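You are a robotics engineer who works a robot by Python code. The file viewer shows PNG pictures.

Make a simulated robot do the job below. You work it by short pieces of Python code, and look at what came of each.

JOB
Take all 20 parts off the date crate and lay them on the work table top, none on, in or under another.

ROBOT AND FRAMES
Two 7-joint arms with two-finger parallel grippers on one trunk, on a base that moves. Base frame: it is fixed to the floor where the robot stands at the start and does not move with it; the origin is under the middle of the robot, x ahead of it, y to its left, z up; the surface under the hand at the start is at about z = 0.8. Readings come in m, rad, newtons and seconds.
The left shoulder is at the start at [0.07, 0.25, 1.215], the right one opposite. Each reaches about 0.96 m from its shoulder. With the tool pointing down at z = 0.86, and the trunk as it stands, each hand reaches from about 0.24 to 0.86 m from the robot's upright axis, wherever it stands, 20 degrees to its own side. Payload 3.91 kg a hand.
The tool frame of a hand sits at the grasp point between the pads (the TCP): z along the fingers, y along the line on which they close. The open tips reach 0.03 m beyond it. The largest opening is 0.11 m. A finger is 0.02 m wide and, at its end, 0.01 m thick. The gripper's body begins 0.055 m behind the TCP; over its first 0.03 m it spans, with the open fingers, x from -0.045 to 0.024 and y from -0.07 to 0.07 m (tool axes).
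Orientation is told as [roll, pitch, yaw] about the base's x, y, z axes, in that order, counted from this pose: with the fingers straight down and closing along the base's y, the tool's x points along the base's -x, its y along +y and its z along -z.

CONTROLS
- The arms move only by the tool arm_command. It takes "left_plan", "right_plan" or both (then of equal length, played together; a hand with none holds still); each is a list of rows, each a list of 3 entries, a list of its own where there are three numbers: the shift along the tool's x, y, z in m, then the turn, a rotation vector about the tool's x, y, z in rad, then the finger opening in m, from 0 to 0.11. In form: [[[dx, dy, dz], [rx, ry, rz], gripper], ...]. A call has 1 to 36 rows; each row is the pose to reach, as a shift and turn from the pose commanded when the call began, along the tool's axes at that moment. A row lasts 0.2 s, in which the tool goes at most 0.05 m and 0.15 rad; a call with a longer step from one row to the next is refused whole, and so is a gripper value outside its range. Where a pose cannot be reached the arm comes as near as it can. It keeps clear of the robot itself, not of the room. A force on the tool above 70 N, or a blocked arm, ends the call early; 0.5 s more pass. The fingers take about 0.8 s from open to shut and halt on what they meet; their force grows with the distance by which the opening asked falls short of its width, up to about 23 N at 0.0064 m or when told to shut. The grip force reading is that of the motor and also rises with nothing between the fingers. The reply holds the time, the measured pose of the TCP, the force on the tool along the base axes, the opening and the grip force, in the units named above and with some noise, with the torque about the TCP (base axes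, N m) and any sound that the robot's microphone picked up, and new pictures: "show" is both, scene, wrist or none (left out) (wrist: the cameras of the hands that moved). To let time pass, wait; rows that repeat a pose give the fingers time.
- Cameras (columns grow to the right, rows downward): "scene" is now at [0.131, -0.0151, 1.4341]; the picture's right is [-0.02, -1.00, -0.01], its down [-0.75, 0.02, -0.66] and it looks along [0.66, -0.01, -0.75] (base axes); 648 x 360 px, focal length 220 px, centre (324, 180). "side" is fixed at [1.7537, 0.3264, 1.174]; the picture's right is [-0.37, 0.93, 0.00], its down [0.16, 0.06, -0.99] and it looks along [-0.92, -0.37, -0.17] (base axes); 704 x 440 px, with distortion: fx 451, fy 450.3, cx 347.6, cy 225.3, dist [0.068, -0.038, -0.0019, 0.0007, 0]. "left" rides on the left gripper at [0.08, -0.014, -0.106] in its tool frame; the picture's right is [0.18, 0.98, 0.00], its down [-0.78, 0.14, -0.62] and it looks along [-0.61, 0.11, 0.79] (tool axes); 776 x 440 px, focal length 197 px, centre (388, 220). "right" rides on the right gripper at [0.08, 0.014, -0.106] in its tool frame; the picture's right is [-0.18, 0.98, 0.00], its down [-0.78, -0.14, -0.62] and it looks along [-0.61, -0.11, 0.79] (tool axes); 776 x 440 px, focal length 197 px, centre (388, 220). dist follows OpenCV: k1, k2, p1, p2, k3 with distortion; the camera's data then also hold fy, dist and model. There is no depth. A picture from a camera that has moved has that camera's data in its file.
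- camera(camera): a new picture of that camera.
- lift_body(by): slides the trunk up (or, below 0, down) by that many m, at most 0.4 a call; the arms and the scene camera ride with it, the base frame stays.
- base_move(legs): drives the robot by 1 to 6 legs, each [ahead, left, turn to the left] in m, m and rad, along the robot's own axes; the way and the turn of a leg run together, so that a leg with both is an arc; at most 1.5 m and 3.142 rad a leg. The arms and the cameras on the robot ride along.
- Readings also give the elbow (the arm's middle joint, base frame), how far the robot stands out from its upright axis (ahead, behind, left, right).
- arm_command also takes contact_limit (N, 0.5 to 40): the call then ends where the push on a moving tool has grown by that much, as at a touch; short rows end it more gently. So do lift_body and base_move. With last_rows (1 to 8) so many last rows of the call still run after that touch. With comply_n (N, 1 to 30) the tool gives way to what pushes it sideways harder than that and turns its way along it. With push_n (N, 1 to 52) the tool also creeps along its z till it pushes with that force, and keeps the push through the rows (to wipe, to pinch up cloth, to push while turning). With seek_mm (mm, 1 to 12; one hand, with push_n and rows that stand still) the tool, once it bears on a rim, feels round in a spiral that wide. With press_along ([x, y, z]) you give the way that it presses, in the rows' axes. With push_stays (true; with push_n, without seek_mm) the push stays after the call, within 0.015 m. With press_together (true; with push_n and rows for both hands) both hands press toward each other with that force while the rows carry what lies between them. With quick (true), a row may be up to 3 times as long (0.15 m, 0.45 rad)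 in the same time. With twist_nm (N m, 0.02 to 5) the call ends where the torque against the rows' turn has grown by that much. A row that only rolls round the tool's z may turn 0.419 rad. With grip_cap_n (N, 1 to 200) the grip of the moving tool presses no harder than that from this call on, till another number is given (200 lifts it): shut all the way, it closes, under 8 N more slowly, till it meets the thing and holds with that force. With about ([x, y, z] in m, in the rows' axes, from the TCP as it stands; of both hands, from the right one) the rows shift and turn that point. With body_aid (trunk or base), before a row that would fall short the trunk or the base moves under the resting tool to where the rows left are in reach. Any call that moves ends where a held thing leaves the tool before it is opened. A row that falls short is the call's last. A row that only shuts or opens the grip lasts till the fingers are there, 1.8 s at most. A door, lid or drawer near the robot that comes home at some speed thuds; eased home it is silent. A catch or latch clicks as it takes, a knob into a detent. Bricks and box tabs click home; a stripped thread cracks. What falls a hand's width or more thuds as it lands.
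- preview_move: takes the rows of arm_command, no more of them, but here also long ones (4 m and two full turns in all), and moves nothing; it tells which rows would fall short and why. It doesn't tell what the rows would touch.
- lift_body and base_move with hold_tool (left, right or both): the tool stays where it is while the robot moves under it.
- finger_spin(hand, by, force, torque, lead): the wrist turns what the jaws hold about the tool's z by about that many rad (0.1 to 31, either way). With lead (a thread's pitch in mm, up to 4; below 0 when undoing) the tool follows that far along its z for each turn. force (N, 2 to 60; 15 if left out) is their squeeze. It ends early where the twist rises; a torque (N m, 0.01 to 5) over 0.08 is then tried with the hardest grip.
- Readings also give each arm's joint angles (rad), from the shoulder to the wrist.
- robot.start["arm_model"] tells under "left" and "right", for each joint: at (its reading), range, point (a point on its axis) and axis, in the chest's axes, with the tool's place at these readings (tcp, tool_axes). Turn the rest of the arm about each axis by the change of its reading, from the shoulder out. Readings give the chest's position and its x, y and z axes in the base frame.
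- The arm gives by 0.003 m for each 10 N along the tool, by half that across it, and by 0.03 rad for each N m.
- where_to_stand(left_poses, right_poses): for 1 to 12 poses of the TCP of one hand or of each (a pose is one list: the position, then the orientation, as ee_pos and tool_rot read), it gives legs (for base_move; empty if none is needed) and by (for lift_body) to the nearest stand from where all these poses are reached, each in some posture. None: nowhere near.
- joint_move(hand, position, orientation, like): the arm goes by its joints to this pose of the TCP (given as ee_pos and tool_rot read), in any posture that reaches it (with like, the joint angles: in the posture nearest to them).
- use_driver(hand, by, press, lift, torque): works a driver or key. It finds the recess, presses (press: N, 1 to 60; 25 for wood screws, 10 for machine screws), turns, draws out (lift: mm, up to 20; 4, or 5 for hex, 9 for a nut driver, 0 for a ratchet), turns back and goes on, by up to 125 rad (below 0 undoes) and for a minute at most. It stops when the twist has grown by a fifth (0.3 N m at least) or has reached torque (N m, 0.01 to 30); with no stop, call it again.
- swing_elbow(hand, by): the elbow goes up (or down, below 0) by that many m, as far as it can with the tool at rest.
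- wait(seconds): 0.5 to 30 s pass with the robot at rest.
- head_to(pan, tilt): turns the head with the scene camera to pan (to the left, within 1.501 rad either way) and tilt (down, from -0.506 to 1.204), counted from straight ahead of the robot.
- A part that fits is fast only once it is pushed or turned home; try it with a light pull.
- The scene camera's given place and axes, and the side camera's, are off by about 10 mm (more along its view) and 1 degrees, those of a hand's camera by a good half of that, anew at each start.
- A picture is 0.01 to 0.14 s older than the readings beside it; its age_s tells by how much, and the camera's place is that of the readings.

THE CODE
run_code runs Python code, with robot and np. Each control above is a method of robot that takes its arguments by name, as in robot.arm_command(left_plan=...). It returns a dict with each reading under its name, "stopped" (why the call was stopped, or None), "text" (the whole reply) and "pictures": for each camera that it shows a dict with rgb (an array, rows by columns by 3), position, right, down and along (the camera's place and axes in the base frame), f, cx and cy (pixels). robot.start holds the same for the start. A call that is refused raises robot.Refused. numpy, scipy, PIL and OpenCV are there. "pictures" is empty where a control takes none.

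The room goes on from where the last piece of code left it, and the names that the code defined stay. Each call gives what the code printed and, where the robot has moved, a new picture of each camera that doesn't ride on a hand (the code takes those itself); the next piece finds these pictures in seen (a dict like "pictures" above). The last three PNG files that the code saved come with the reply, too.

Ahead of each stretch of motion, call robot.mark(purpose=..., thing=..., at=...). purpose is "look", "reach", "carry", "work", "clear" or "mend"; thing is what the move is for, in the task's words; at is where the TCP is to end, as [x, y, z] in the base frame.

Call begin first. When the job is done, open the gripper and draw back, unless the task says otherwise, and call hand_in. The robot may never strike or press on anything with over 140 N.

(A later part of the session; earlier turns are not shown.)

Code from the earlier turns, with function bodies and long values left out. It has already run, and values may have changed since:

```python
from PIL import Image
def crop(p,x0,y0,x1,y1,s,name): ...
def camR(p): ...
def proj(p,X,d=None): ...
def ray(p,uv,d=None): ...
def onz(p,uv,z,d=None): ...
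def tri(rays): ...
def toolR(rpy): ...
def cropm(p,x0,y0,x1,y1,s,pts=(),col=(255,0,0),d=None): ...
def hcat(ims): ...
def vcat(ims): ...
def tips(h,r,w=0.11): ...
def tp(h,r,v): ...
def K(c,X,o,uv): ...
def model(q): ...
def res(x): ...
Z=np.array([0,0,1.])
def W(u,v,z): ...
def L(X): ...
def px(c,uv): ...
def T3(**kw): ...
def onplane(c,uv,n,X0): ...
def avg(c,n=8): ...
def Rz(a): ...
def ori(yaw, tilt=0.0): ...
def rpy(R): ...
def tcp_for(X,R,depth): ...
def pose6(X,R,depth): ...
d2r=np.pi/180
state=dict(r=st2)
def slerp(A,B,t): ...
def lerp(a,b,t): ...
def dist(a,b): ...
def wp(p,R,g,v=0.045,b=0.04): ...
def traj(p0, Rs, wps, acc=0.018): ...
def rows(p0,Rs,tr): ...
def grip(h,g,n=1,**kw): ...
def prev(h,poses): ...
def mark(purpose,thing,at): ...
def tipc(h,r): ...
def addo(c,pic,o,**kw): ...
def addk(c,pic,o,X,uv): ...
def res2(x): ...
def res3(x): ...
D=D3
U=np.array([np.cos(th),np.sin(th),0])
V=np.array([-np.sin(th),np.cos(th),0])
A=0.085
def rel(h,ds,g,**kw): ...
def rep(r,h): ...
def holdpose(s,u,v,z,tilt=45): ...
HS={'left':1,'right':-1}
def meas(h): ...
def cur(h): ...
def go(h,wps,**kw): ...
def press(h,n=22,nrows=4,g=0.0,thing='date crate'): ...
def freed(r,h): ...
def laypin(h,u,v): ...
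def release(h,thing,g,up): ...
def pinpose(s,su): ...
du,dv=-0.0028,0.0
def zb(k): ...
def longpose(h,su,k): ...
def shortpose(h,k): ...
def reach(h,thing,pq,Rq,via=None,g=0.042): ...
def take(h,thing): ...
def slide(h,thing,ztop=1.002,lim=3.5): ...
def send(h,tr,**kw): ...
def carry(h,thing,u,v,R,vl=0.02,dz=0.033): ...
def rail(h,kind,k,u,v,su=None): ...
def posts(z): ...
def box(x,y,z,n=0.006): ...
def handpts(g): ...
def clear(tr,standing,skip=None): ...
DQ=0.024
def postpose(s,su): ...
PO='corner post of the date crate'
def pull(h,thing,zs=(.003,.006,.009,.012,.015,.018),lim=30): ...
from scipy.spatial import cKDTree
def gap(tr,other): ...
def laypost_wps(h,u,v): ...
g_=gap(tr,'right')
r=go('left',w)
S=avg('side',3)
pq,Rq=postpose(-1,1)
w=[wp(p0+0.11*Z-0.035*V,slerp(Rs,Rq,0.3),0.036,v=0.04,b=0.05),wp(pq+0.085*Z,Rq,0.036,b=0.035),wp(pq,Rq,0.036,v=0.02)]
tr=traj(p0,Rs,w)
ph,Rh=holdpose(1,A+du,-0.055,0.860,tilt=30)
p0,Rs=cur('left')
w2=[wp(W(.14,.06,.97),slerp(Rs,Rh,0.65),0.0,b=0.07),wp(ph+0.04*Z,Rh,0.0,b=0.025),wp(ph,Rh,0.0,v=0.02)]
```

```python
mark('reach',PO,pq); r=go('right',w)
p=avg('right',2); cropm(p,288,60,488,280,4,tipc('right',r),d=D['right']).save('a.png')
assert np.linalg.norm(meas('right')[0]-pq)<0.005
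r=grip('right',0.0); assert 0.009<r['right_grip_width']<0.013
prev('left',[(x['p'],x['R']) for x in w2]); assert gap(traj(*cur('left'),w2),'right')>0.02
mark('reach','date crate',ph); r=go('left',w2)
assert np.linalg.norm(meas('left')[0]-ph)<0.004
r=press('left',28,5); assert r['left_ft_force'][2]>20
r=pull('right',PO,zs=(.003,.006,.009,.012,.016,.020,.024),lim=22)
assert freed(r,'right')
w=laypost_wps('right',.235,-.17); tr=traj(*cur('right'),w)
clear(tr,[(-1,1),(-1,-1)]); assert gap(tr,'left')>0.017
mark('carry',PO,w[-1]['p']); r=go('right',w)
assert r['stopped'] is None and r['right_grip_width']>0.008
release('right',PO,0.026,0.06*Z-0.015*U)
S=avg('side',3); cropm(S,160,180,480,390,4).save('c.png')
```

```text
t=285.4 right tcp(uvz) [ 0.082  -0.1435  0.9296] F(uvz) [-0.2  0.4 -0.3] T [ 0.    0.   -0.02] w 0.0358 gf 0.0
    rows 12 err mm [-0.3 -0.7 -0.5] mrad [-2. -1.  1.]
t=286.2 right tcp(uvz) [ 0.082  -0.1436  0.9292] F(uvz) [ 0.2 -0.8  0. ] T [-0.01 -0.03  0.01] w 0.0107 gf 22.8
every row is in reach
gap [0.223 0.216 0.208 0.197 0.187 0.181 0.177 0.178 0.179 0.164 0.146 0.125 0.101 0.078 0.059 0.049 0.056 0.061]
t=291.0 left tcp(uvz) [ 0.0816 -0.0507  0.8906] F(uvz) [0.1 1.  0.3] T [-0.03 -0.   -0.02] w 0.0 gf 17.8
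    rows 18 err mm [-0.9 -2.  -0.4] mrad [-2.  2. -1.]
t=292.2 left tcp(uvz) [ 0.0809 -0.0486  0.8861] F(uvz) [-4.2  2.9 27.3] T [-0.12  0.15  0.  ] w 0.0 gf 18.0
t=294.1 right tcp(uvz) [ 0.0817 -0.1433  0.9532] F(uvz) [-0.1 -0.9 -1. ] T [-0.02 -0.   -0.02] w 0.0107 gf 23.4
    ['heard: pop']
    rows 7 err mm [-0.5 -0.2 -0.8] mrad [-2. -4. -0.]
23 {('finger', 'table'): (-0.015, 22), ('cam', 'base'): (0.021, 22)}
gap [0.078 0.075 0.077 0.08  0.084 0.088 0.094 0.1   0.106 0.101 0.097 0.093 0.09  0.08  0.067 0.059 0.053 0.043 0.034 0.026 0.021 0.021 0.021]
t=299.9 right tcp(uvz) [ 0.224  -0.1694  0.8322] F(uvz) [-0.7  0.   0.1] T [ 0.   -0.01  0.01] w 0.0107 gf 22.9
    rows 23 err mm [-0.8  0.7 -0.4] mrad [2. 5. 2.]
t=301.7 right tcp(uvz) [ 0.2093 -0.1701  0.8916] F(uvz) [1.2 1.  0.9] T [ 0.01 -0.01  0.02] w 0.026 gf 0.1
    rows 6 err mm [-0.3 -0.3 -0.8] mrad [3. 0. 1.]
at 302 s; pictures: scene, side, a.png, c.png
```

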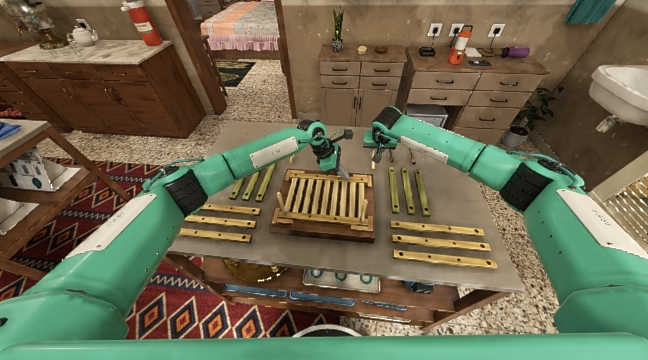

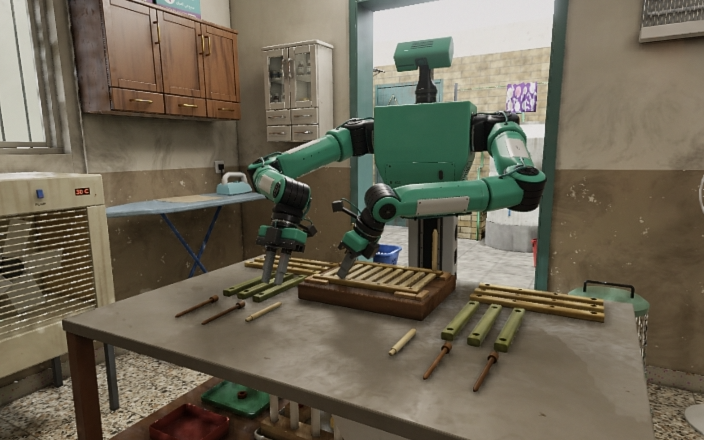

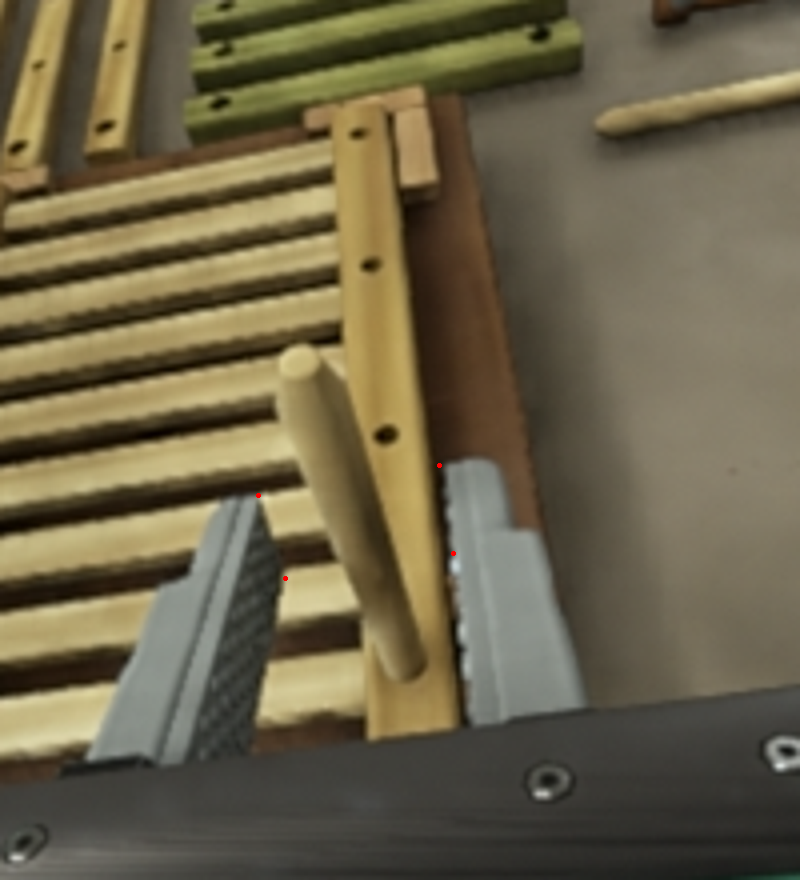

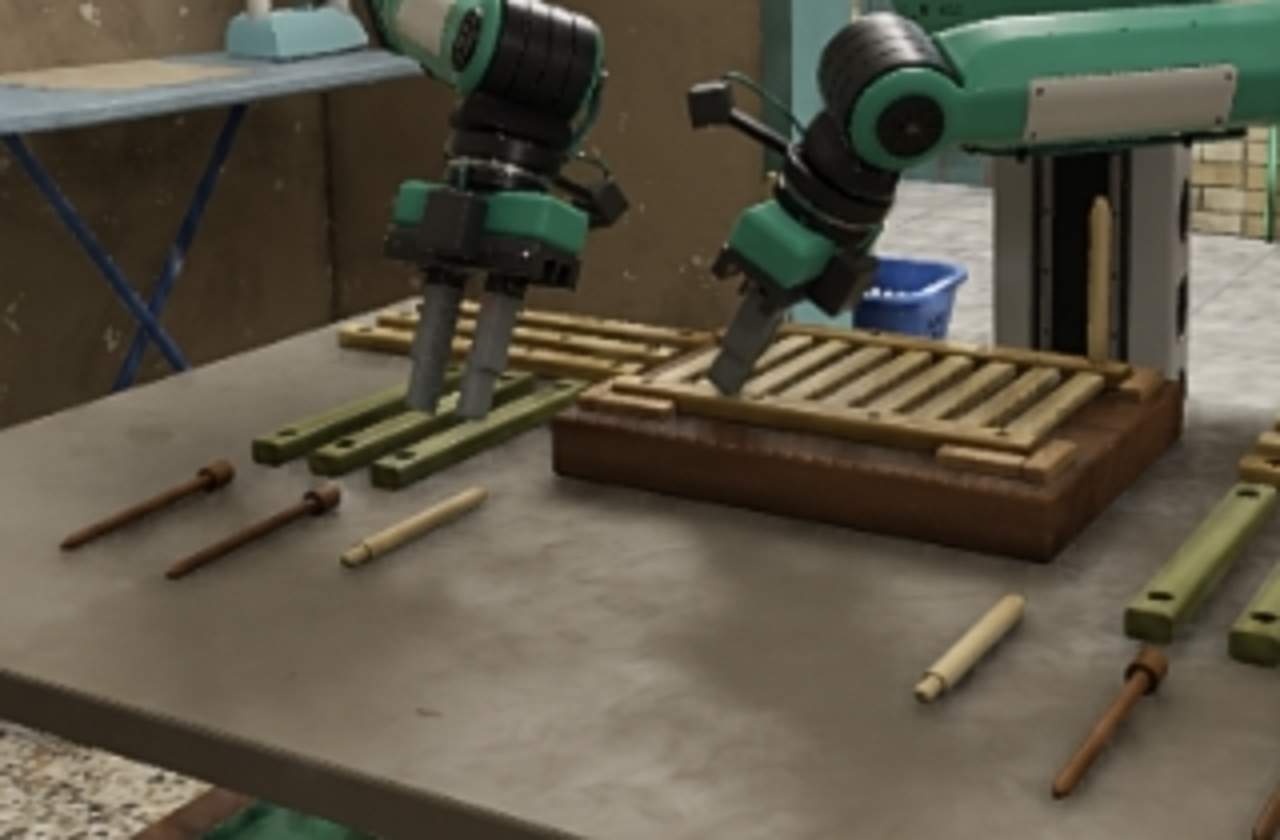

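```python
pq,Rq=postpose(1,-1); p0,Rs=cur('left')
w=[wp(p0+0.11*Z+0.035*V-0.02*U,slerp(Rs,Rq,0.25),0.036,v=0.04,b=0.05),wp(pq+0.09*Z,Rq,0.036,b=0.03),wp(pq,Rq,0.036,v=0.02)]
tr=traj(p0,Rs,w); clear(tr,[(-1,1),(-1,-1)]); assert gap(tr,'right')>0.017; prev('left',[(x['p'],x['R']) for x in w])
ph,Rh=holdpose(-1,-A+du,0.055,0.860,tilt=30); p0,Rs=cur('right')
w2=[wp(W(.10,-.05,.99),slerp(Rs,Rh,0.6),0.0,b=0.07),wp(ph+0.05*Z,Rh,0.0,b=0.03),wp(ph,Rh,0.0,v=0.02)]
clear(traj(p0,Rs,w2),[(-1,1),(-1,-1)])
```

```text
14 {('finger', 'base'): (0.0, 0), ('finger', (-1, 1)): (0.012, 10)}
gap [0.024 0.037 0.056 0.083 0.113 0.146 0.183 0.22  0.248 0.267 0.268 0.269 0.272 0.274]
every row is in reach
18 {('finger', 'base'): (0.004, 17)}
at 302 s; pictures: scene, side
```

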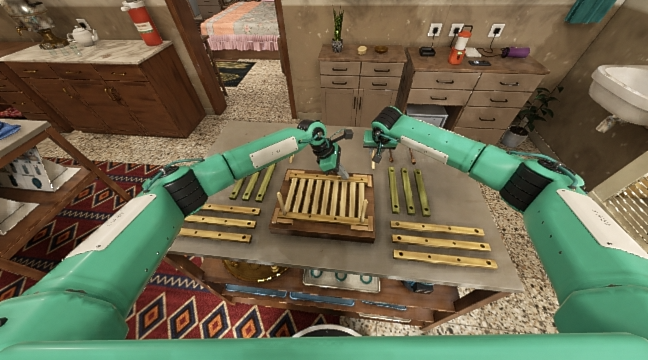

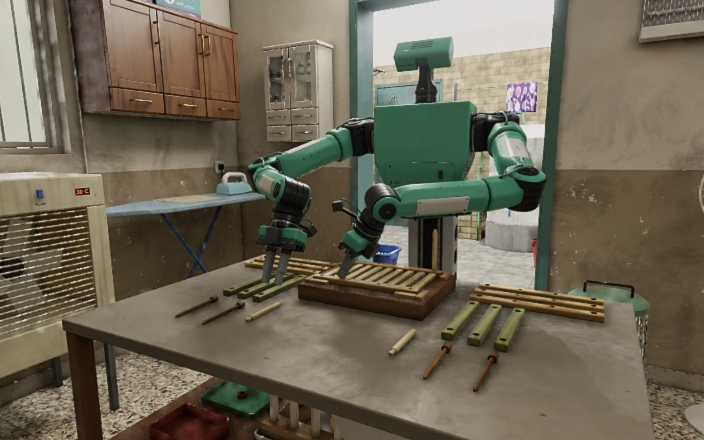

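```python
mark('reach',PO,pq); r=go('left',w)
p=avg('left',2); cropm(p,288,60,488,280,4,tipc('left',r),d=D['left']).save('a.png')
assert np.linalg.norm(meas('left')[0]-pq)<0.005
r=grip('left',0.0); assert 0.009<r['left_grip_width']<0.013
def prev(h,poses):
    p0,Rs=cur(h)
    r=robot.preview_move(**{h+'_plan':rows(p0,Rs,[(p,R,0.04) for p,R in poses])}); print(r['text']); return 'every row is in reach' in r['text']
assert prev('right',[(x['p'],x['R']) for x in w2]); assert gap(traj(*cur('right'),w2),'left')>0.02
mark('reach','date crate',ph); r=go('right',w2)
assert np.linalg.norm(meas('right')[0]-ph)<0.004
r=press('right',28,5); assert r['right_ft_force'][2]>20
r=pull('left',PO,zs=(.003,.006,.009,.012,.016,.020,.024),lim=22)
assert freed(r,'left')
w=laypost_wps('left',.235,.10); tr=traj(*cur('left'),w)
clear(tr,[(-1,-1)]); assert gap(tr,'right')>0.017
assert prev('left',[(x['p'],x['R']) for x in w])
mark('carry',PO,w[-1]['p']); r=go('left',w)
assert r['stopped'] is None and r['left_grip_width']>0.008
release('left',PO,0.026,0.06*Z-0.015*U)
S=avg('side',3); cropm(S,160,180,480,390,4).save('c.png')
```

```text
t=304.9 left tcp(uvz) [-0.0879  0.1407  0.93  ] F(uvz) [ 0.6  0.2 -0.3] T [-0.01  0.03 -0.01] w 0.036 gf 0.1
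    rows 14 err mm [-0.2 -1.  -0.1] mrad [ 1. -3. -0.]
t=305.5 left tcp(uvz) [-0.0877  0.1413  0.93  ] F(uvz) [-0.5  0.6 -0.2] T [-0.05  0.02  0.02] w 0.0106 gf 23.1
every row is in reach
gap [0.269 0.255 0.238 0.224 0.214 0.21  0.21  0.202 0.189 0.174 0.156 0.132 0.098 0.069 0.051 0.045 0.054 0.059]
t=310.2 right tcp(uvz) [-0.0857  0.0505  0.8885] F(uvz) [-0.8  0.3 -0.2] T [-0.01 -0.    0.05] w 0.0002 gf 18.3
    rows 18 err mm [ 2.4  1.5 -2.5] mrad [-4.  2.  1.]
t=311.4 right tcp(uvz) [-0.086   0.0494  0.8864] F(uvz) [-1.3 -2.6 27.9] T [ 0.1   0.06 -0.02] w 0.0002 gf 17.4
t=313.8 left tcp(uvz) [-0.0874  0.1402  0.9521] F(uvz) [ 0.5 -0.4  0. ] T [ 0.03  0.01 -0.03] w 0.0106 gf 23.8
    ['heard: pop']
    rows 7 err mm [ 0.3 -1.2 -2. ] mrad [ 3. -3. -2.]
23 {('finger', 'table'): (-0.015, 22), ('cam', 'base'): (0.021, 22)}
gap [0.077 0.073 0.074 0.078 0.086 0.097 0.112 0.111 0.112 0.115 0.12  0.128 0.137 0.139 0.135 0.125 0.116 0.103 0.092 0.083 0.083 0.085 0.086]
every row is in reach
t=318.7 left tcp(uvz) [0.2243 0.1005 0.8321] F(uvz) [0.5 0.3 0.9] T [-0.02 -0.01 -0.01] w 0.0106 gf 23.1
    rows 23 err mm [-0.4  0.6 -0.5] mrad [0. 0. 7.]
t=321.1 left tcp(uvz) [0.2102 0.099  0.8926] F(uvz) [-0.2 -0.3 -0.6] T [0.03 0.01 0.  ] w 0.0255 gf 0.1
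    rows 6 err mm [ 0.4 -1.2  0.2] mrad [ 1. -1. -7.]
at 321 s; pictures: scene, side, a.png, c.png
```

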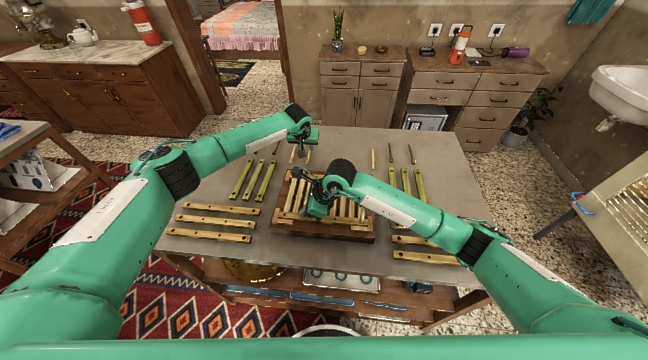

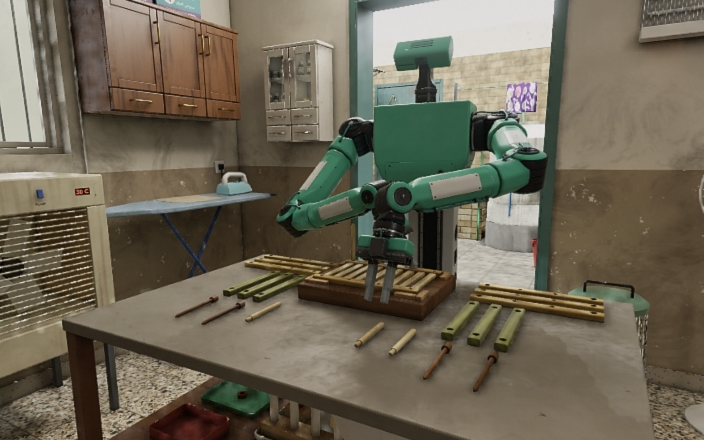

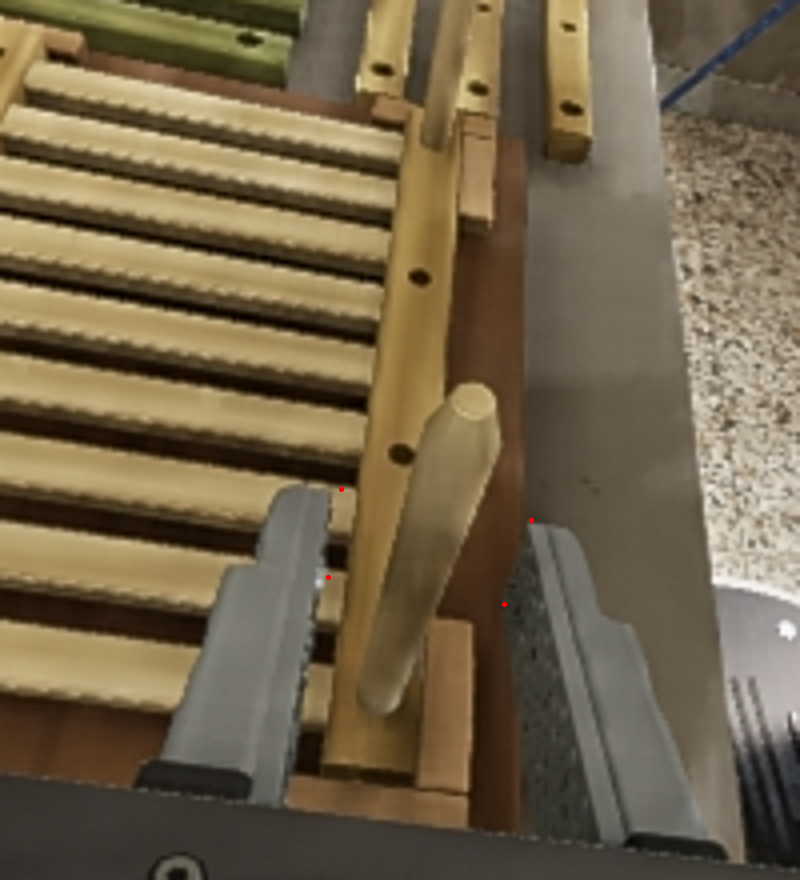

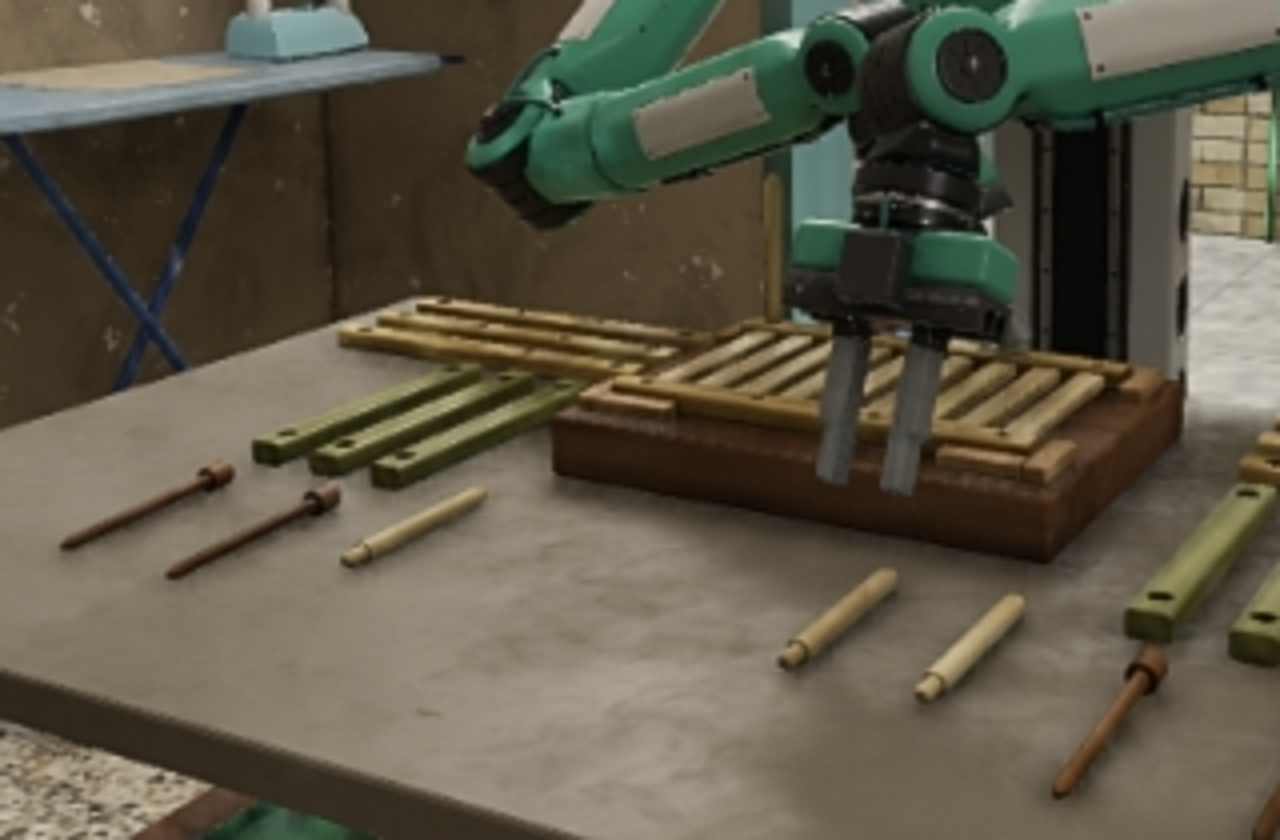

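```python
r=state['r']; print(r['right_elbow'],r['left_elbow'],r['chest position'],r['right_joint angles'])
pq,Rq=postpose(-1,-1); p0,Rs=cur('right')
w=[wp(p0+0.11*Z-0.035*V,slerp(Rs,Rq,0.3),0.036,v=0.04,b=0.05),wp(pq+0.085*Z,Rq,0.036,b=0.035),wp(pq,Rq,0.036,v=0.02)]
tr=traj(p0,Rs,w); clear(tr,[(-1,-1)]); gap(tr,'left'); prev('right',[(x['p'],x['R']) for x in w])
ph,Rh=holdpose(1,-A+du,-0.055,0.860,tilt=30); p0,Rs=cur('left')
w2=[wp(W(.08,.03,.97),slerp(Rs,Rh,0.6),0.0,b=0.07),wp(ph+0.05*Z,Rh,0.0,b=0.03),wp(ph,Rh,0.0,v=0.02)]
clear(traj(p0,Rs,w2),[(-1,-1)])
# elbow at the grasp if the swivel angle stays as it is
def swivel(sh,el,wr):
    a=(wr-sh)/np.linalg.norm(wr-sh); dn=-Z+a*(a@Z); dn/=np.linalg.norm(dn); o=np.cross(a,dn); e=el-sh
    return a,dn,o,np.arctan2(e@o,e@dn)
sh=np.array(r['chest position'])+[0.076,-0.239,0]; pm,Rm=meas('right'); wr=pm-0.19*Rm[:,2]
ang=swivel(sh,np.array(r['right_elbow']),wr)[3]
wr2=pq-0.19*Rq[:,2]; a,dn,o,_=swivel(sh,sh,wr2); d=np.linalg.norm(wr2-sh); x=(0.4**2-0.38**2+d*d)/(2*d)
el2=sh+a*x+np.sqrt(0.16-x*x)*(np.cos(ang)*dn+np.sin(ang)*o); print(ang,'elbow at grasp (uvz)',L(el2),'wrist',L(wr2))
```

```text
[0.4607, -0.3634, 0.942] [0.5695, 0.3259, 1.1071] [0.1099, -0.0118, 1.2153] [0.766, 0.333, -1.072, 1.852, -2.157, 1.374, -0.232]
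12 {('finger', 'base'): (0.0, 0), ('finger', (-1, -1)): (0.012, 8)}
gap [0.077 0.078 0.088 0.105 0.118 0.143 0.174 0.198 0.204 0.206 0.21  0.212]
every row is in reach
18 {('finger', 'base'): (0.004, 17)}
-0.8634867732463278 elbow at grasp (uvz) [-0.3699 -0.5524  0.9187] wrist [-0.0878 -0.3149  1.0104]
at 321 s; pictures: scene, side
```

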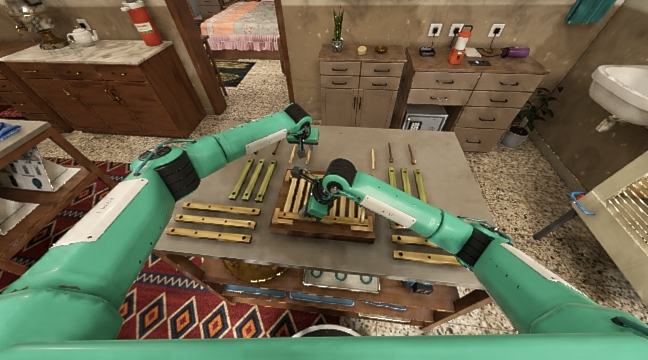

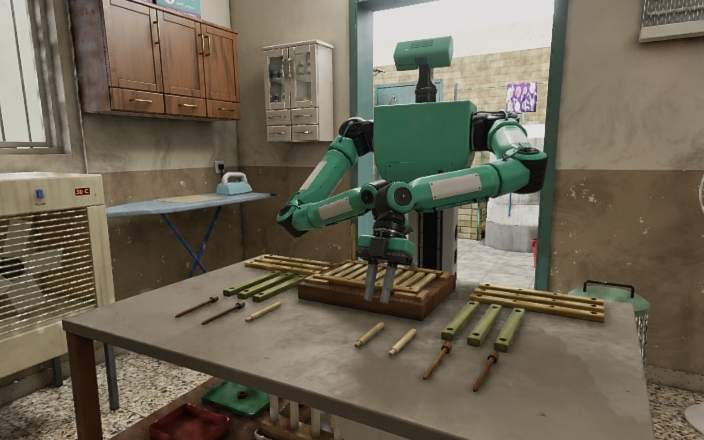

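```python
mark('reach',PO,pq); r=go('right',w); print('elbow',L(np.array(r['right_elbow'])))
p=avg('right',2); cropm(p,288,60,488,280,4,tipc('right',r),d=D['right']).save('a.png')
assert np.linalg.norm(meas('right')[0]-pq)<0.005
r=grip('right',0.0); assert 0.009<r['right_grip_width']<0.013
assert prev('left',[(x['p'],x['R']) for x in w2]); assert gap(traj(*cur('left'),w2),'right')>0.02
mark('reach','date crate',ph); r=go('left',w2); print('elbow',L(np.array(r['left_elbow'])))
assert np.linalg.norm(meas('left')[0]-ph)<0.004
r=press('left',28,5); assert r['left_ft_force'][2]>20
r=pull('right',PO,zs=(.003,.006,.009,.012,.016,.020,.024),lim=22)
assert freed(r,'right')
w=laypost_wps('right',.235,-.10); tr=traj(*cur('right'),w)
clear(tr,[]); gap(tr,'left'); prev('right',[(x['p'],x['R']) for x in w])
sh=np.array(r['chest position'])+[0.076,-0.239,0]; pm,Rm=meas('right')
ang=swivel(sh,np.array(r['right_elbow']),pm-0.19*Rm[:,2])[3]; print('swivel',ang,'elbow',L(np.array(r['right_elbow'])))
for p_,R_,g in tr[::3]+tr[-1:]:
    wr2=p_-0.19*R_[:,2]; a,dn,o,_=swivel(sh,sh,wr2); d=np.linalg.norm(wr2-sh); x=(0.4**2-0.38**2+d*d)/(2*d)
    print(L(sh+a*x+np.sqrt(0.16-x*x)*(np.cos(ang)*dn+np.sin(ang)*o)))
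```

```text
t=324.1 right tcp(uvz) [-0.0887 -0.1433  0.9304] F(uvz) [ 0.  -0.9  0.1] T [ 0.   -0.03 -0.01] w 0.0359 gf 0.0
    rows 12 err mm [-1.  -0.5  0.3] mrad [ 0. -3. -5.]
elbow [-0.3343 -0.5717  0.9477]
t=324.9 right tcp(uvz) [-0.0867 -0.1433  0.9299] F(uvz) [ 2.4 -0.1 -0.7] T [-0.    0.01 -0.02] w 0.0106 gf 23.0
every row is in reach
gap [0.21  0.201 0.187 0.178 0.173 0.172 0.175 0.169 0.16  0.149 0.136 0.117 0.089 0.066 0.052 0.047 0.056 0.061]
t=329.7 left tcp(uvz) [-0.0885 -0.0475  0.8922] F(uvz) [-0.1  0.1  0.5] T [ 0.    0.   -0.03] w 0.0 gf 17.9
    rows 18 err mm [-0.5  1.3  1.2] mrad [-1.  1. -0.]
elbow [-0.2593  0.3786  0.9817]
t=331.0 left tcp(uvz) [-0.0879 -0.0469  0.8868] F(uvz) [-3.1  2.6 29.3] T [-0.07  0.07  0.01] w 0.0 gf 17.6
t=333.4 right tcp(uvz) [-0.0864 -0.1411  0.954 ] F(uvz) [ 0.4  0.2 -0.6] T [ 0.01 -0.01  0.01] w 0.0106 gf 23.4
    ['heard: pop']
    rows 7 err mm [ 2.   1.6 -0.2] mrad [ 3. -3.  2.]
23 {('finger', 'table'): (-0.015, 22), ('cam', 'base'): (0.021, 22)}
gap [0.078 0.075 0.076 0.08  0.088 0.1   0.115 0.115 0.115 0.118 0.123 0.131 0.14  0.142 0.138 0.128 0.119 0.109 0.096 0.091 0.09  0.092 0.093]
every row is in reach
swivel -1.0066496672520329 elbow [-0.325  -0.5737  0.9554]
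[-0.3476 -0.5865  0.96  ]
[-0.3016 -0.5782  0.9774]
[-0.231  -0.5479  1.0059]
[-0.1774 -0.5099  1.0342]
[-0.1399 -0.4691  1.0578]
[-0.1268 -0.4265  1.0464]
[-0.1266 -0.3834  1.0221]
[-0.1297 -0.3631  1.0095]
[-0.1306 -0.3621  1.0078]
at 333 s; pictures: scene, side, a.png
```

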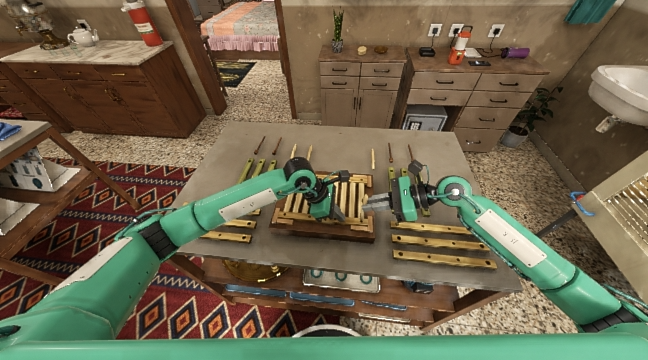

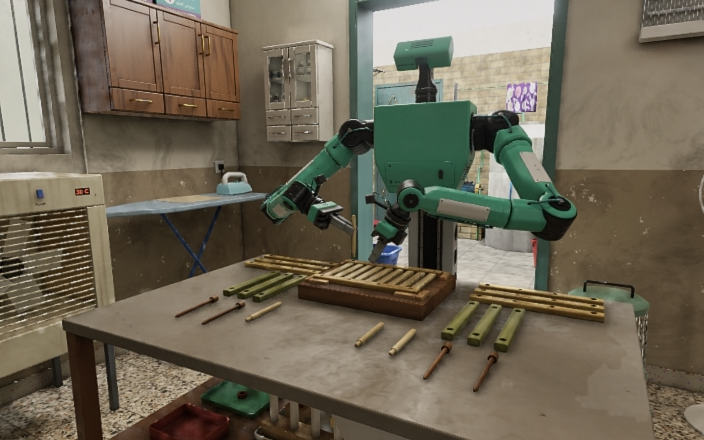

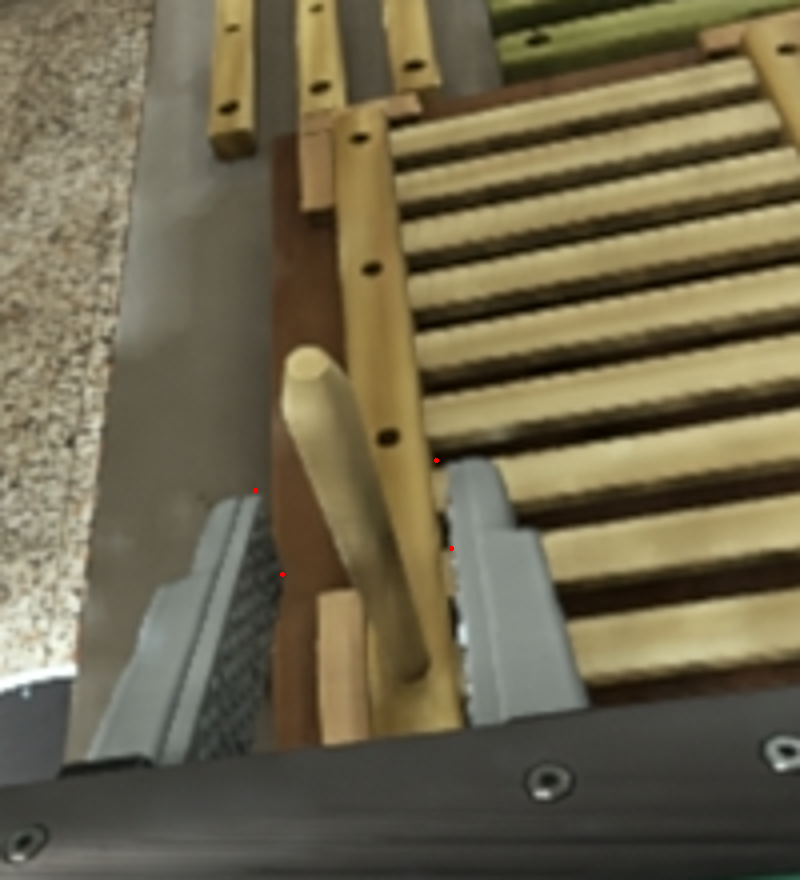

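```python
mark('carry',PO,w[-1]['p']); r=go('right',w)
assert r['stopped'] is None and r['right_grip_width']>0.008
p0,Rs=cur('right'); pe=W(.08,-.27,1.07); mark('clear',PO,pe)
r=send('right',[(p0,Rs,0.026)]*2+traj(p0,Rs,[wp(p0+0.09*Z-0.015*U,Rs,0.026,b=0.05),wp(pe,Rs,0.08)]))
p0,Rs=cur('left'); pe=W(-.07,.19,1.08); mark('clear','date crate',pe)
r=go('left',[wp(p0+0.08*Z,Rs,0.0,b=0.05),wp(pe,Rs,0.08)])
p=avg('scene',5); cropm(p,135,110,530,300,3.6).save('a.png')
S=avg('side',5); cropm(S,160,230,620,410,3.2).save('b.png')
vcat([Image.fromarray(avg('left',2)['rgb']),Image.fromarray(avg('right',2)['rgb'])]).save('c.png')
```

```text
t=338.4 right tcp(uvz) [ 0.2244 -0.1013  0.8312] F(uvz) [-0.2  0.1 -0.3] T [ 0.   -0.01  0.03] w 0.0106 gf 22.6
    rows 23 err mm [-0.6 -1.2 -1.4] mrad [-3.  1. -5.]
t=341.7 right tcp(uvz) [ 0.0801 -0.2683  1.0699] F(uvz) [-0.1  0.9 -0.3] T [ 0.01  0.01 -0.01] w 0.0805 gf 0.1
    rows 13 err mm [ 0.4  1.7 -0.1] mrad [ 4. -1. -1.]
t=344.9 left tcp(uvz) [-0.0709  0.1904  1.0802] F(uvz) [ 0.8  0.7 -0.8] T [ 0.01  0.03 -0.02] w 0.0794 gf 0.0
    rows 11 err mm [-0.8  0.5  0.2] mrad [-1. -3.  4.]
at 345 s; pictures: scene, side, a.png, b.png, c.png
```

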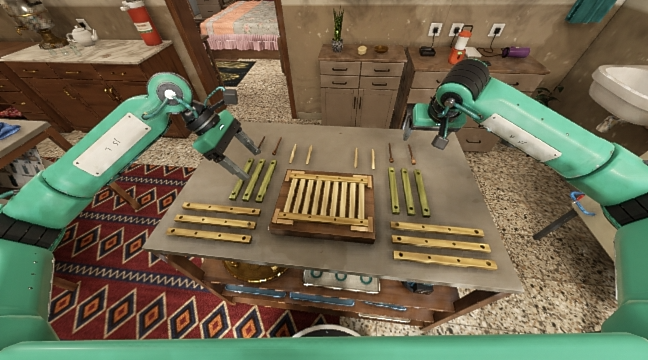

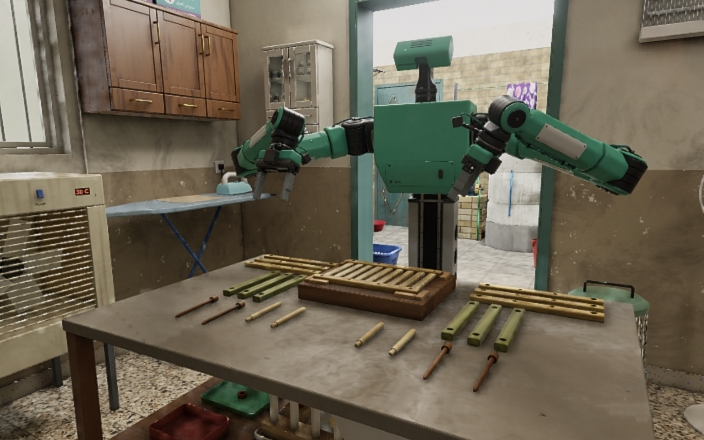

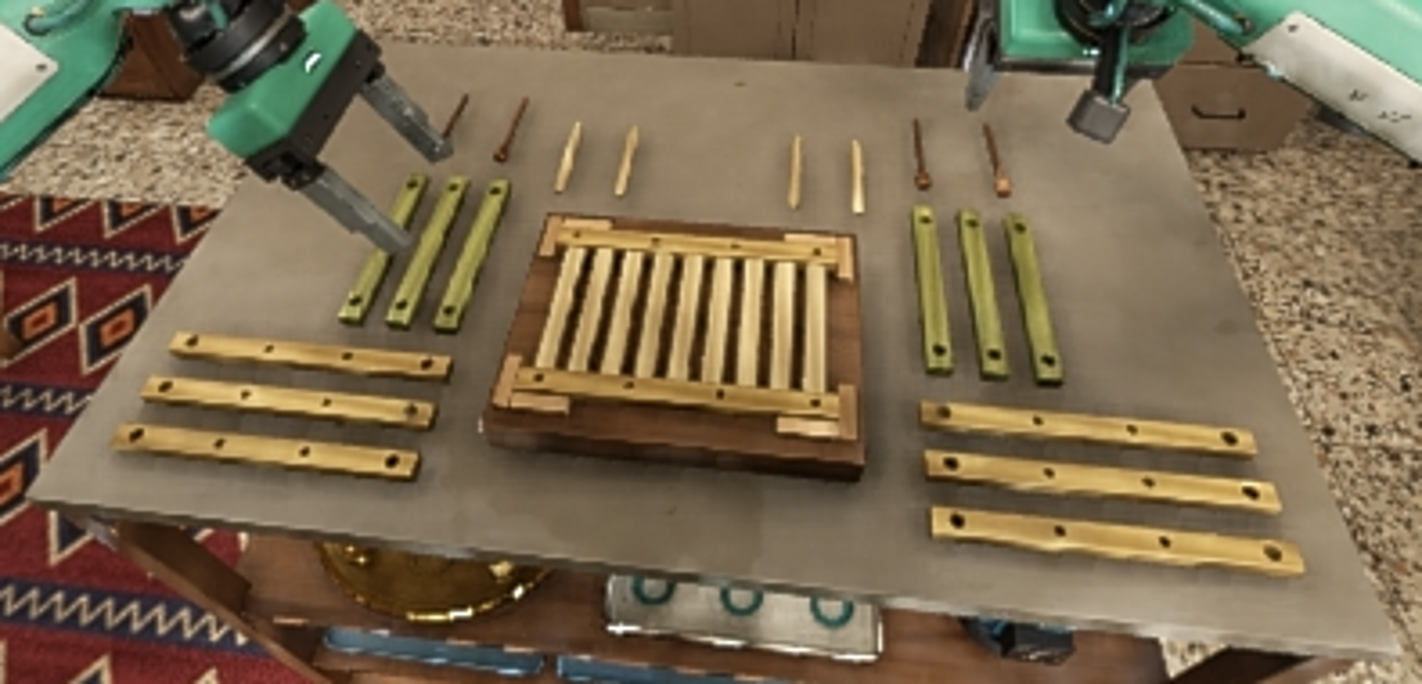

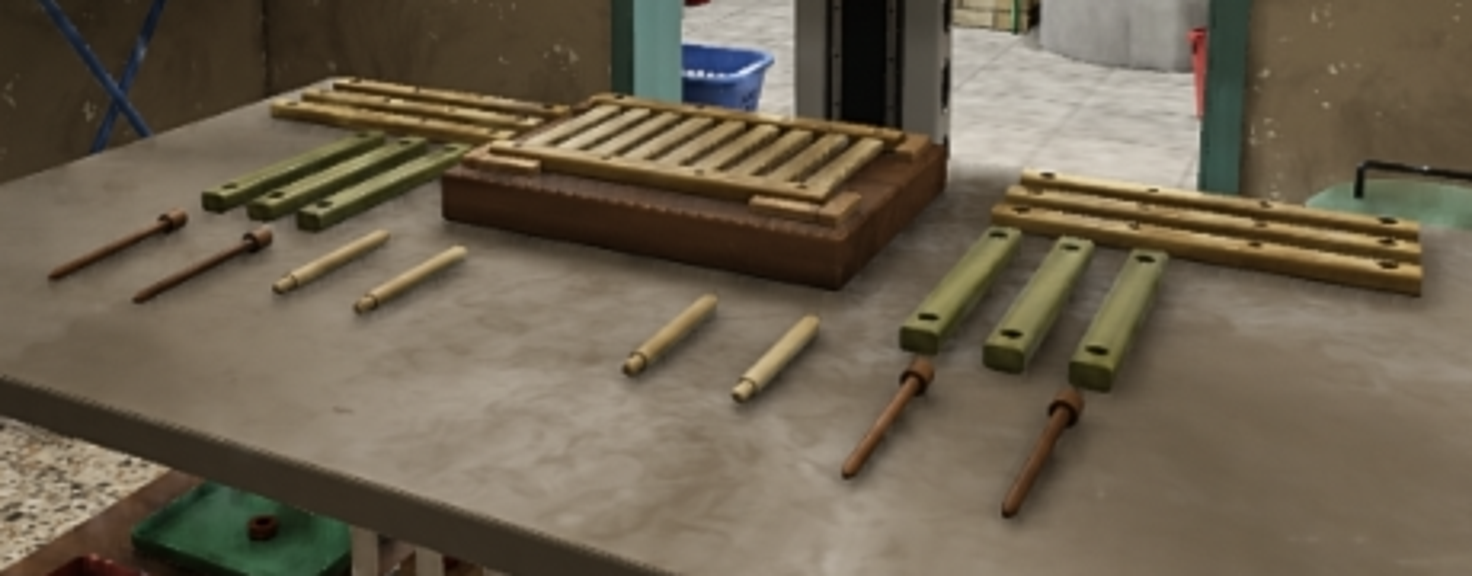

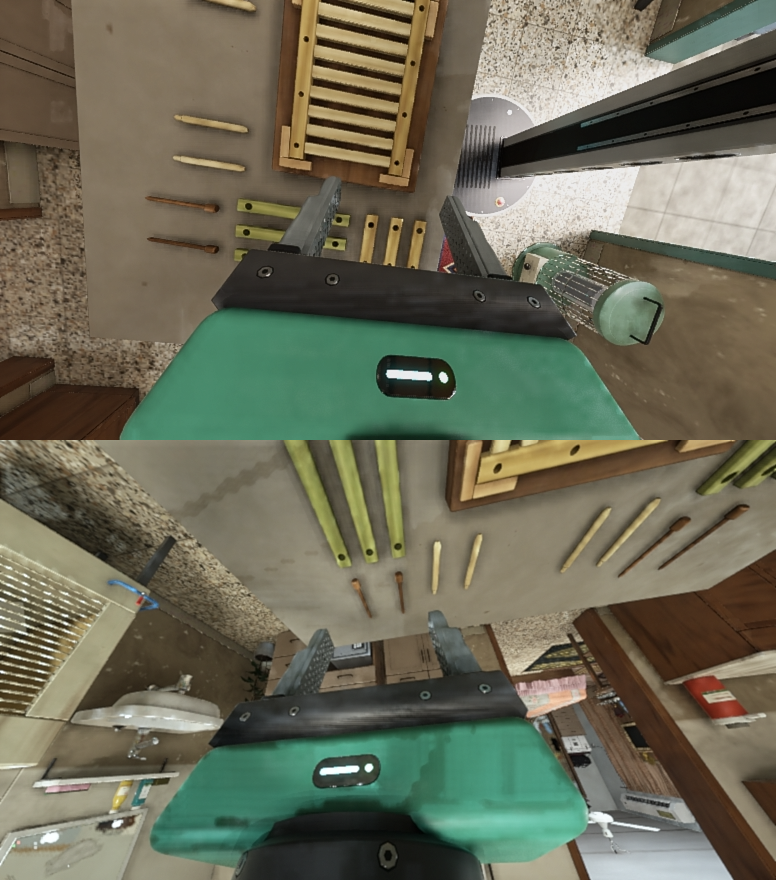

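Request:
hand_in()

```text
Handed in.
```

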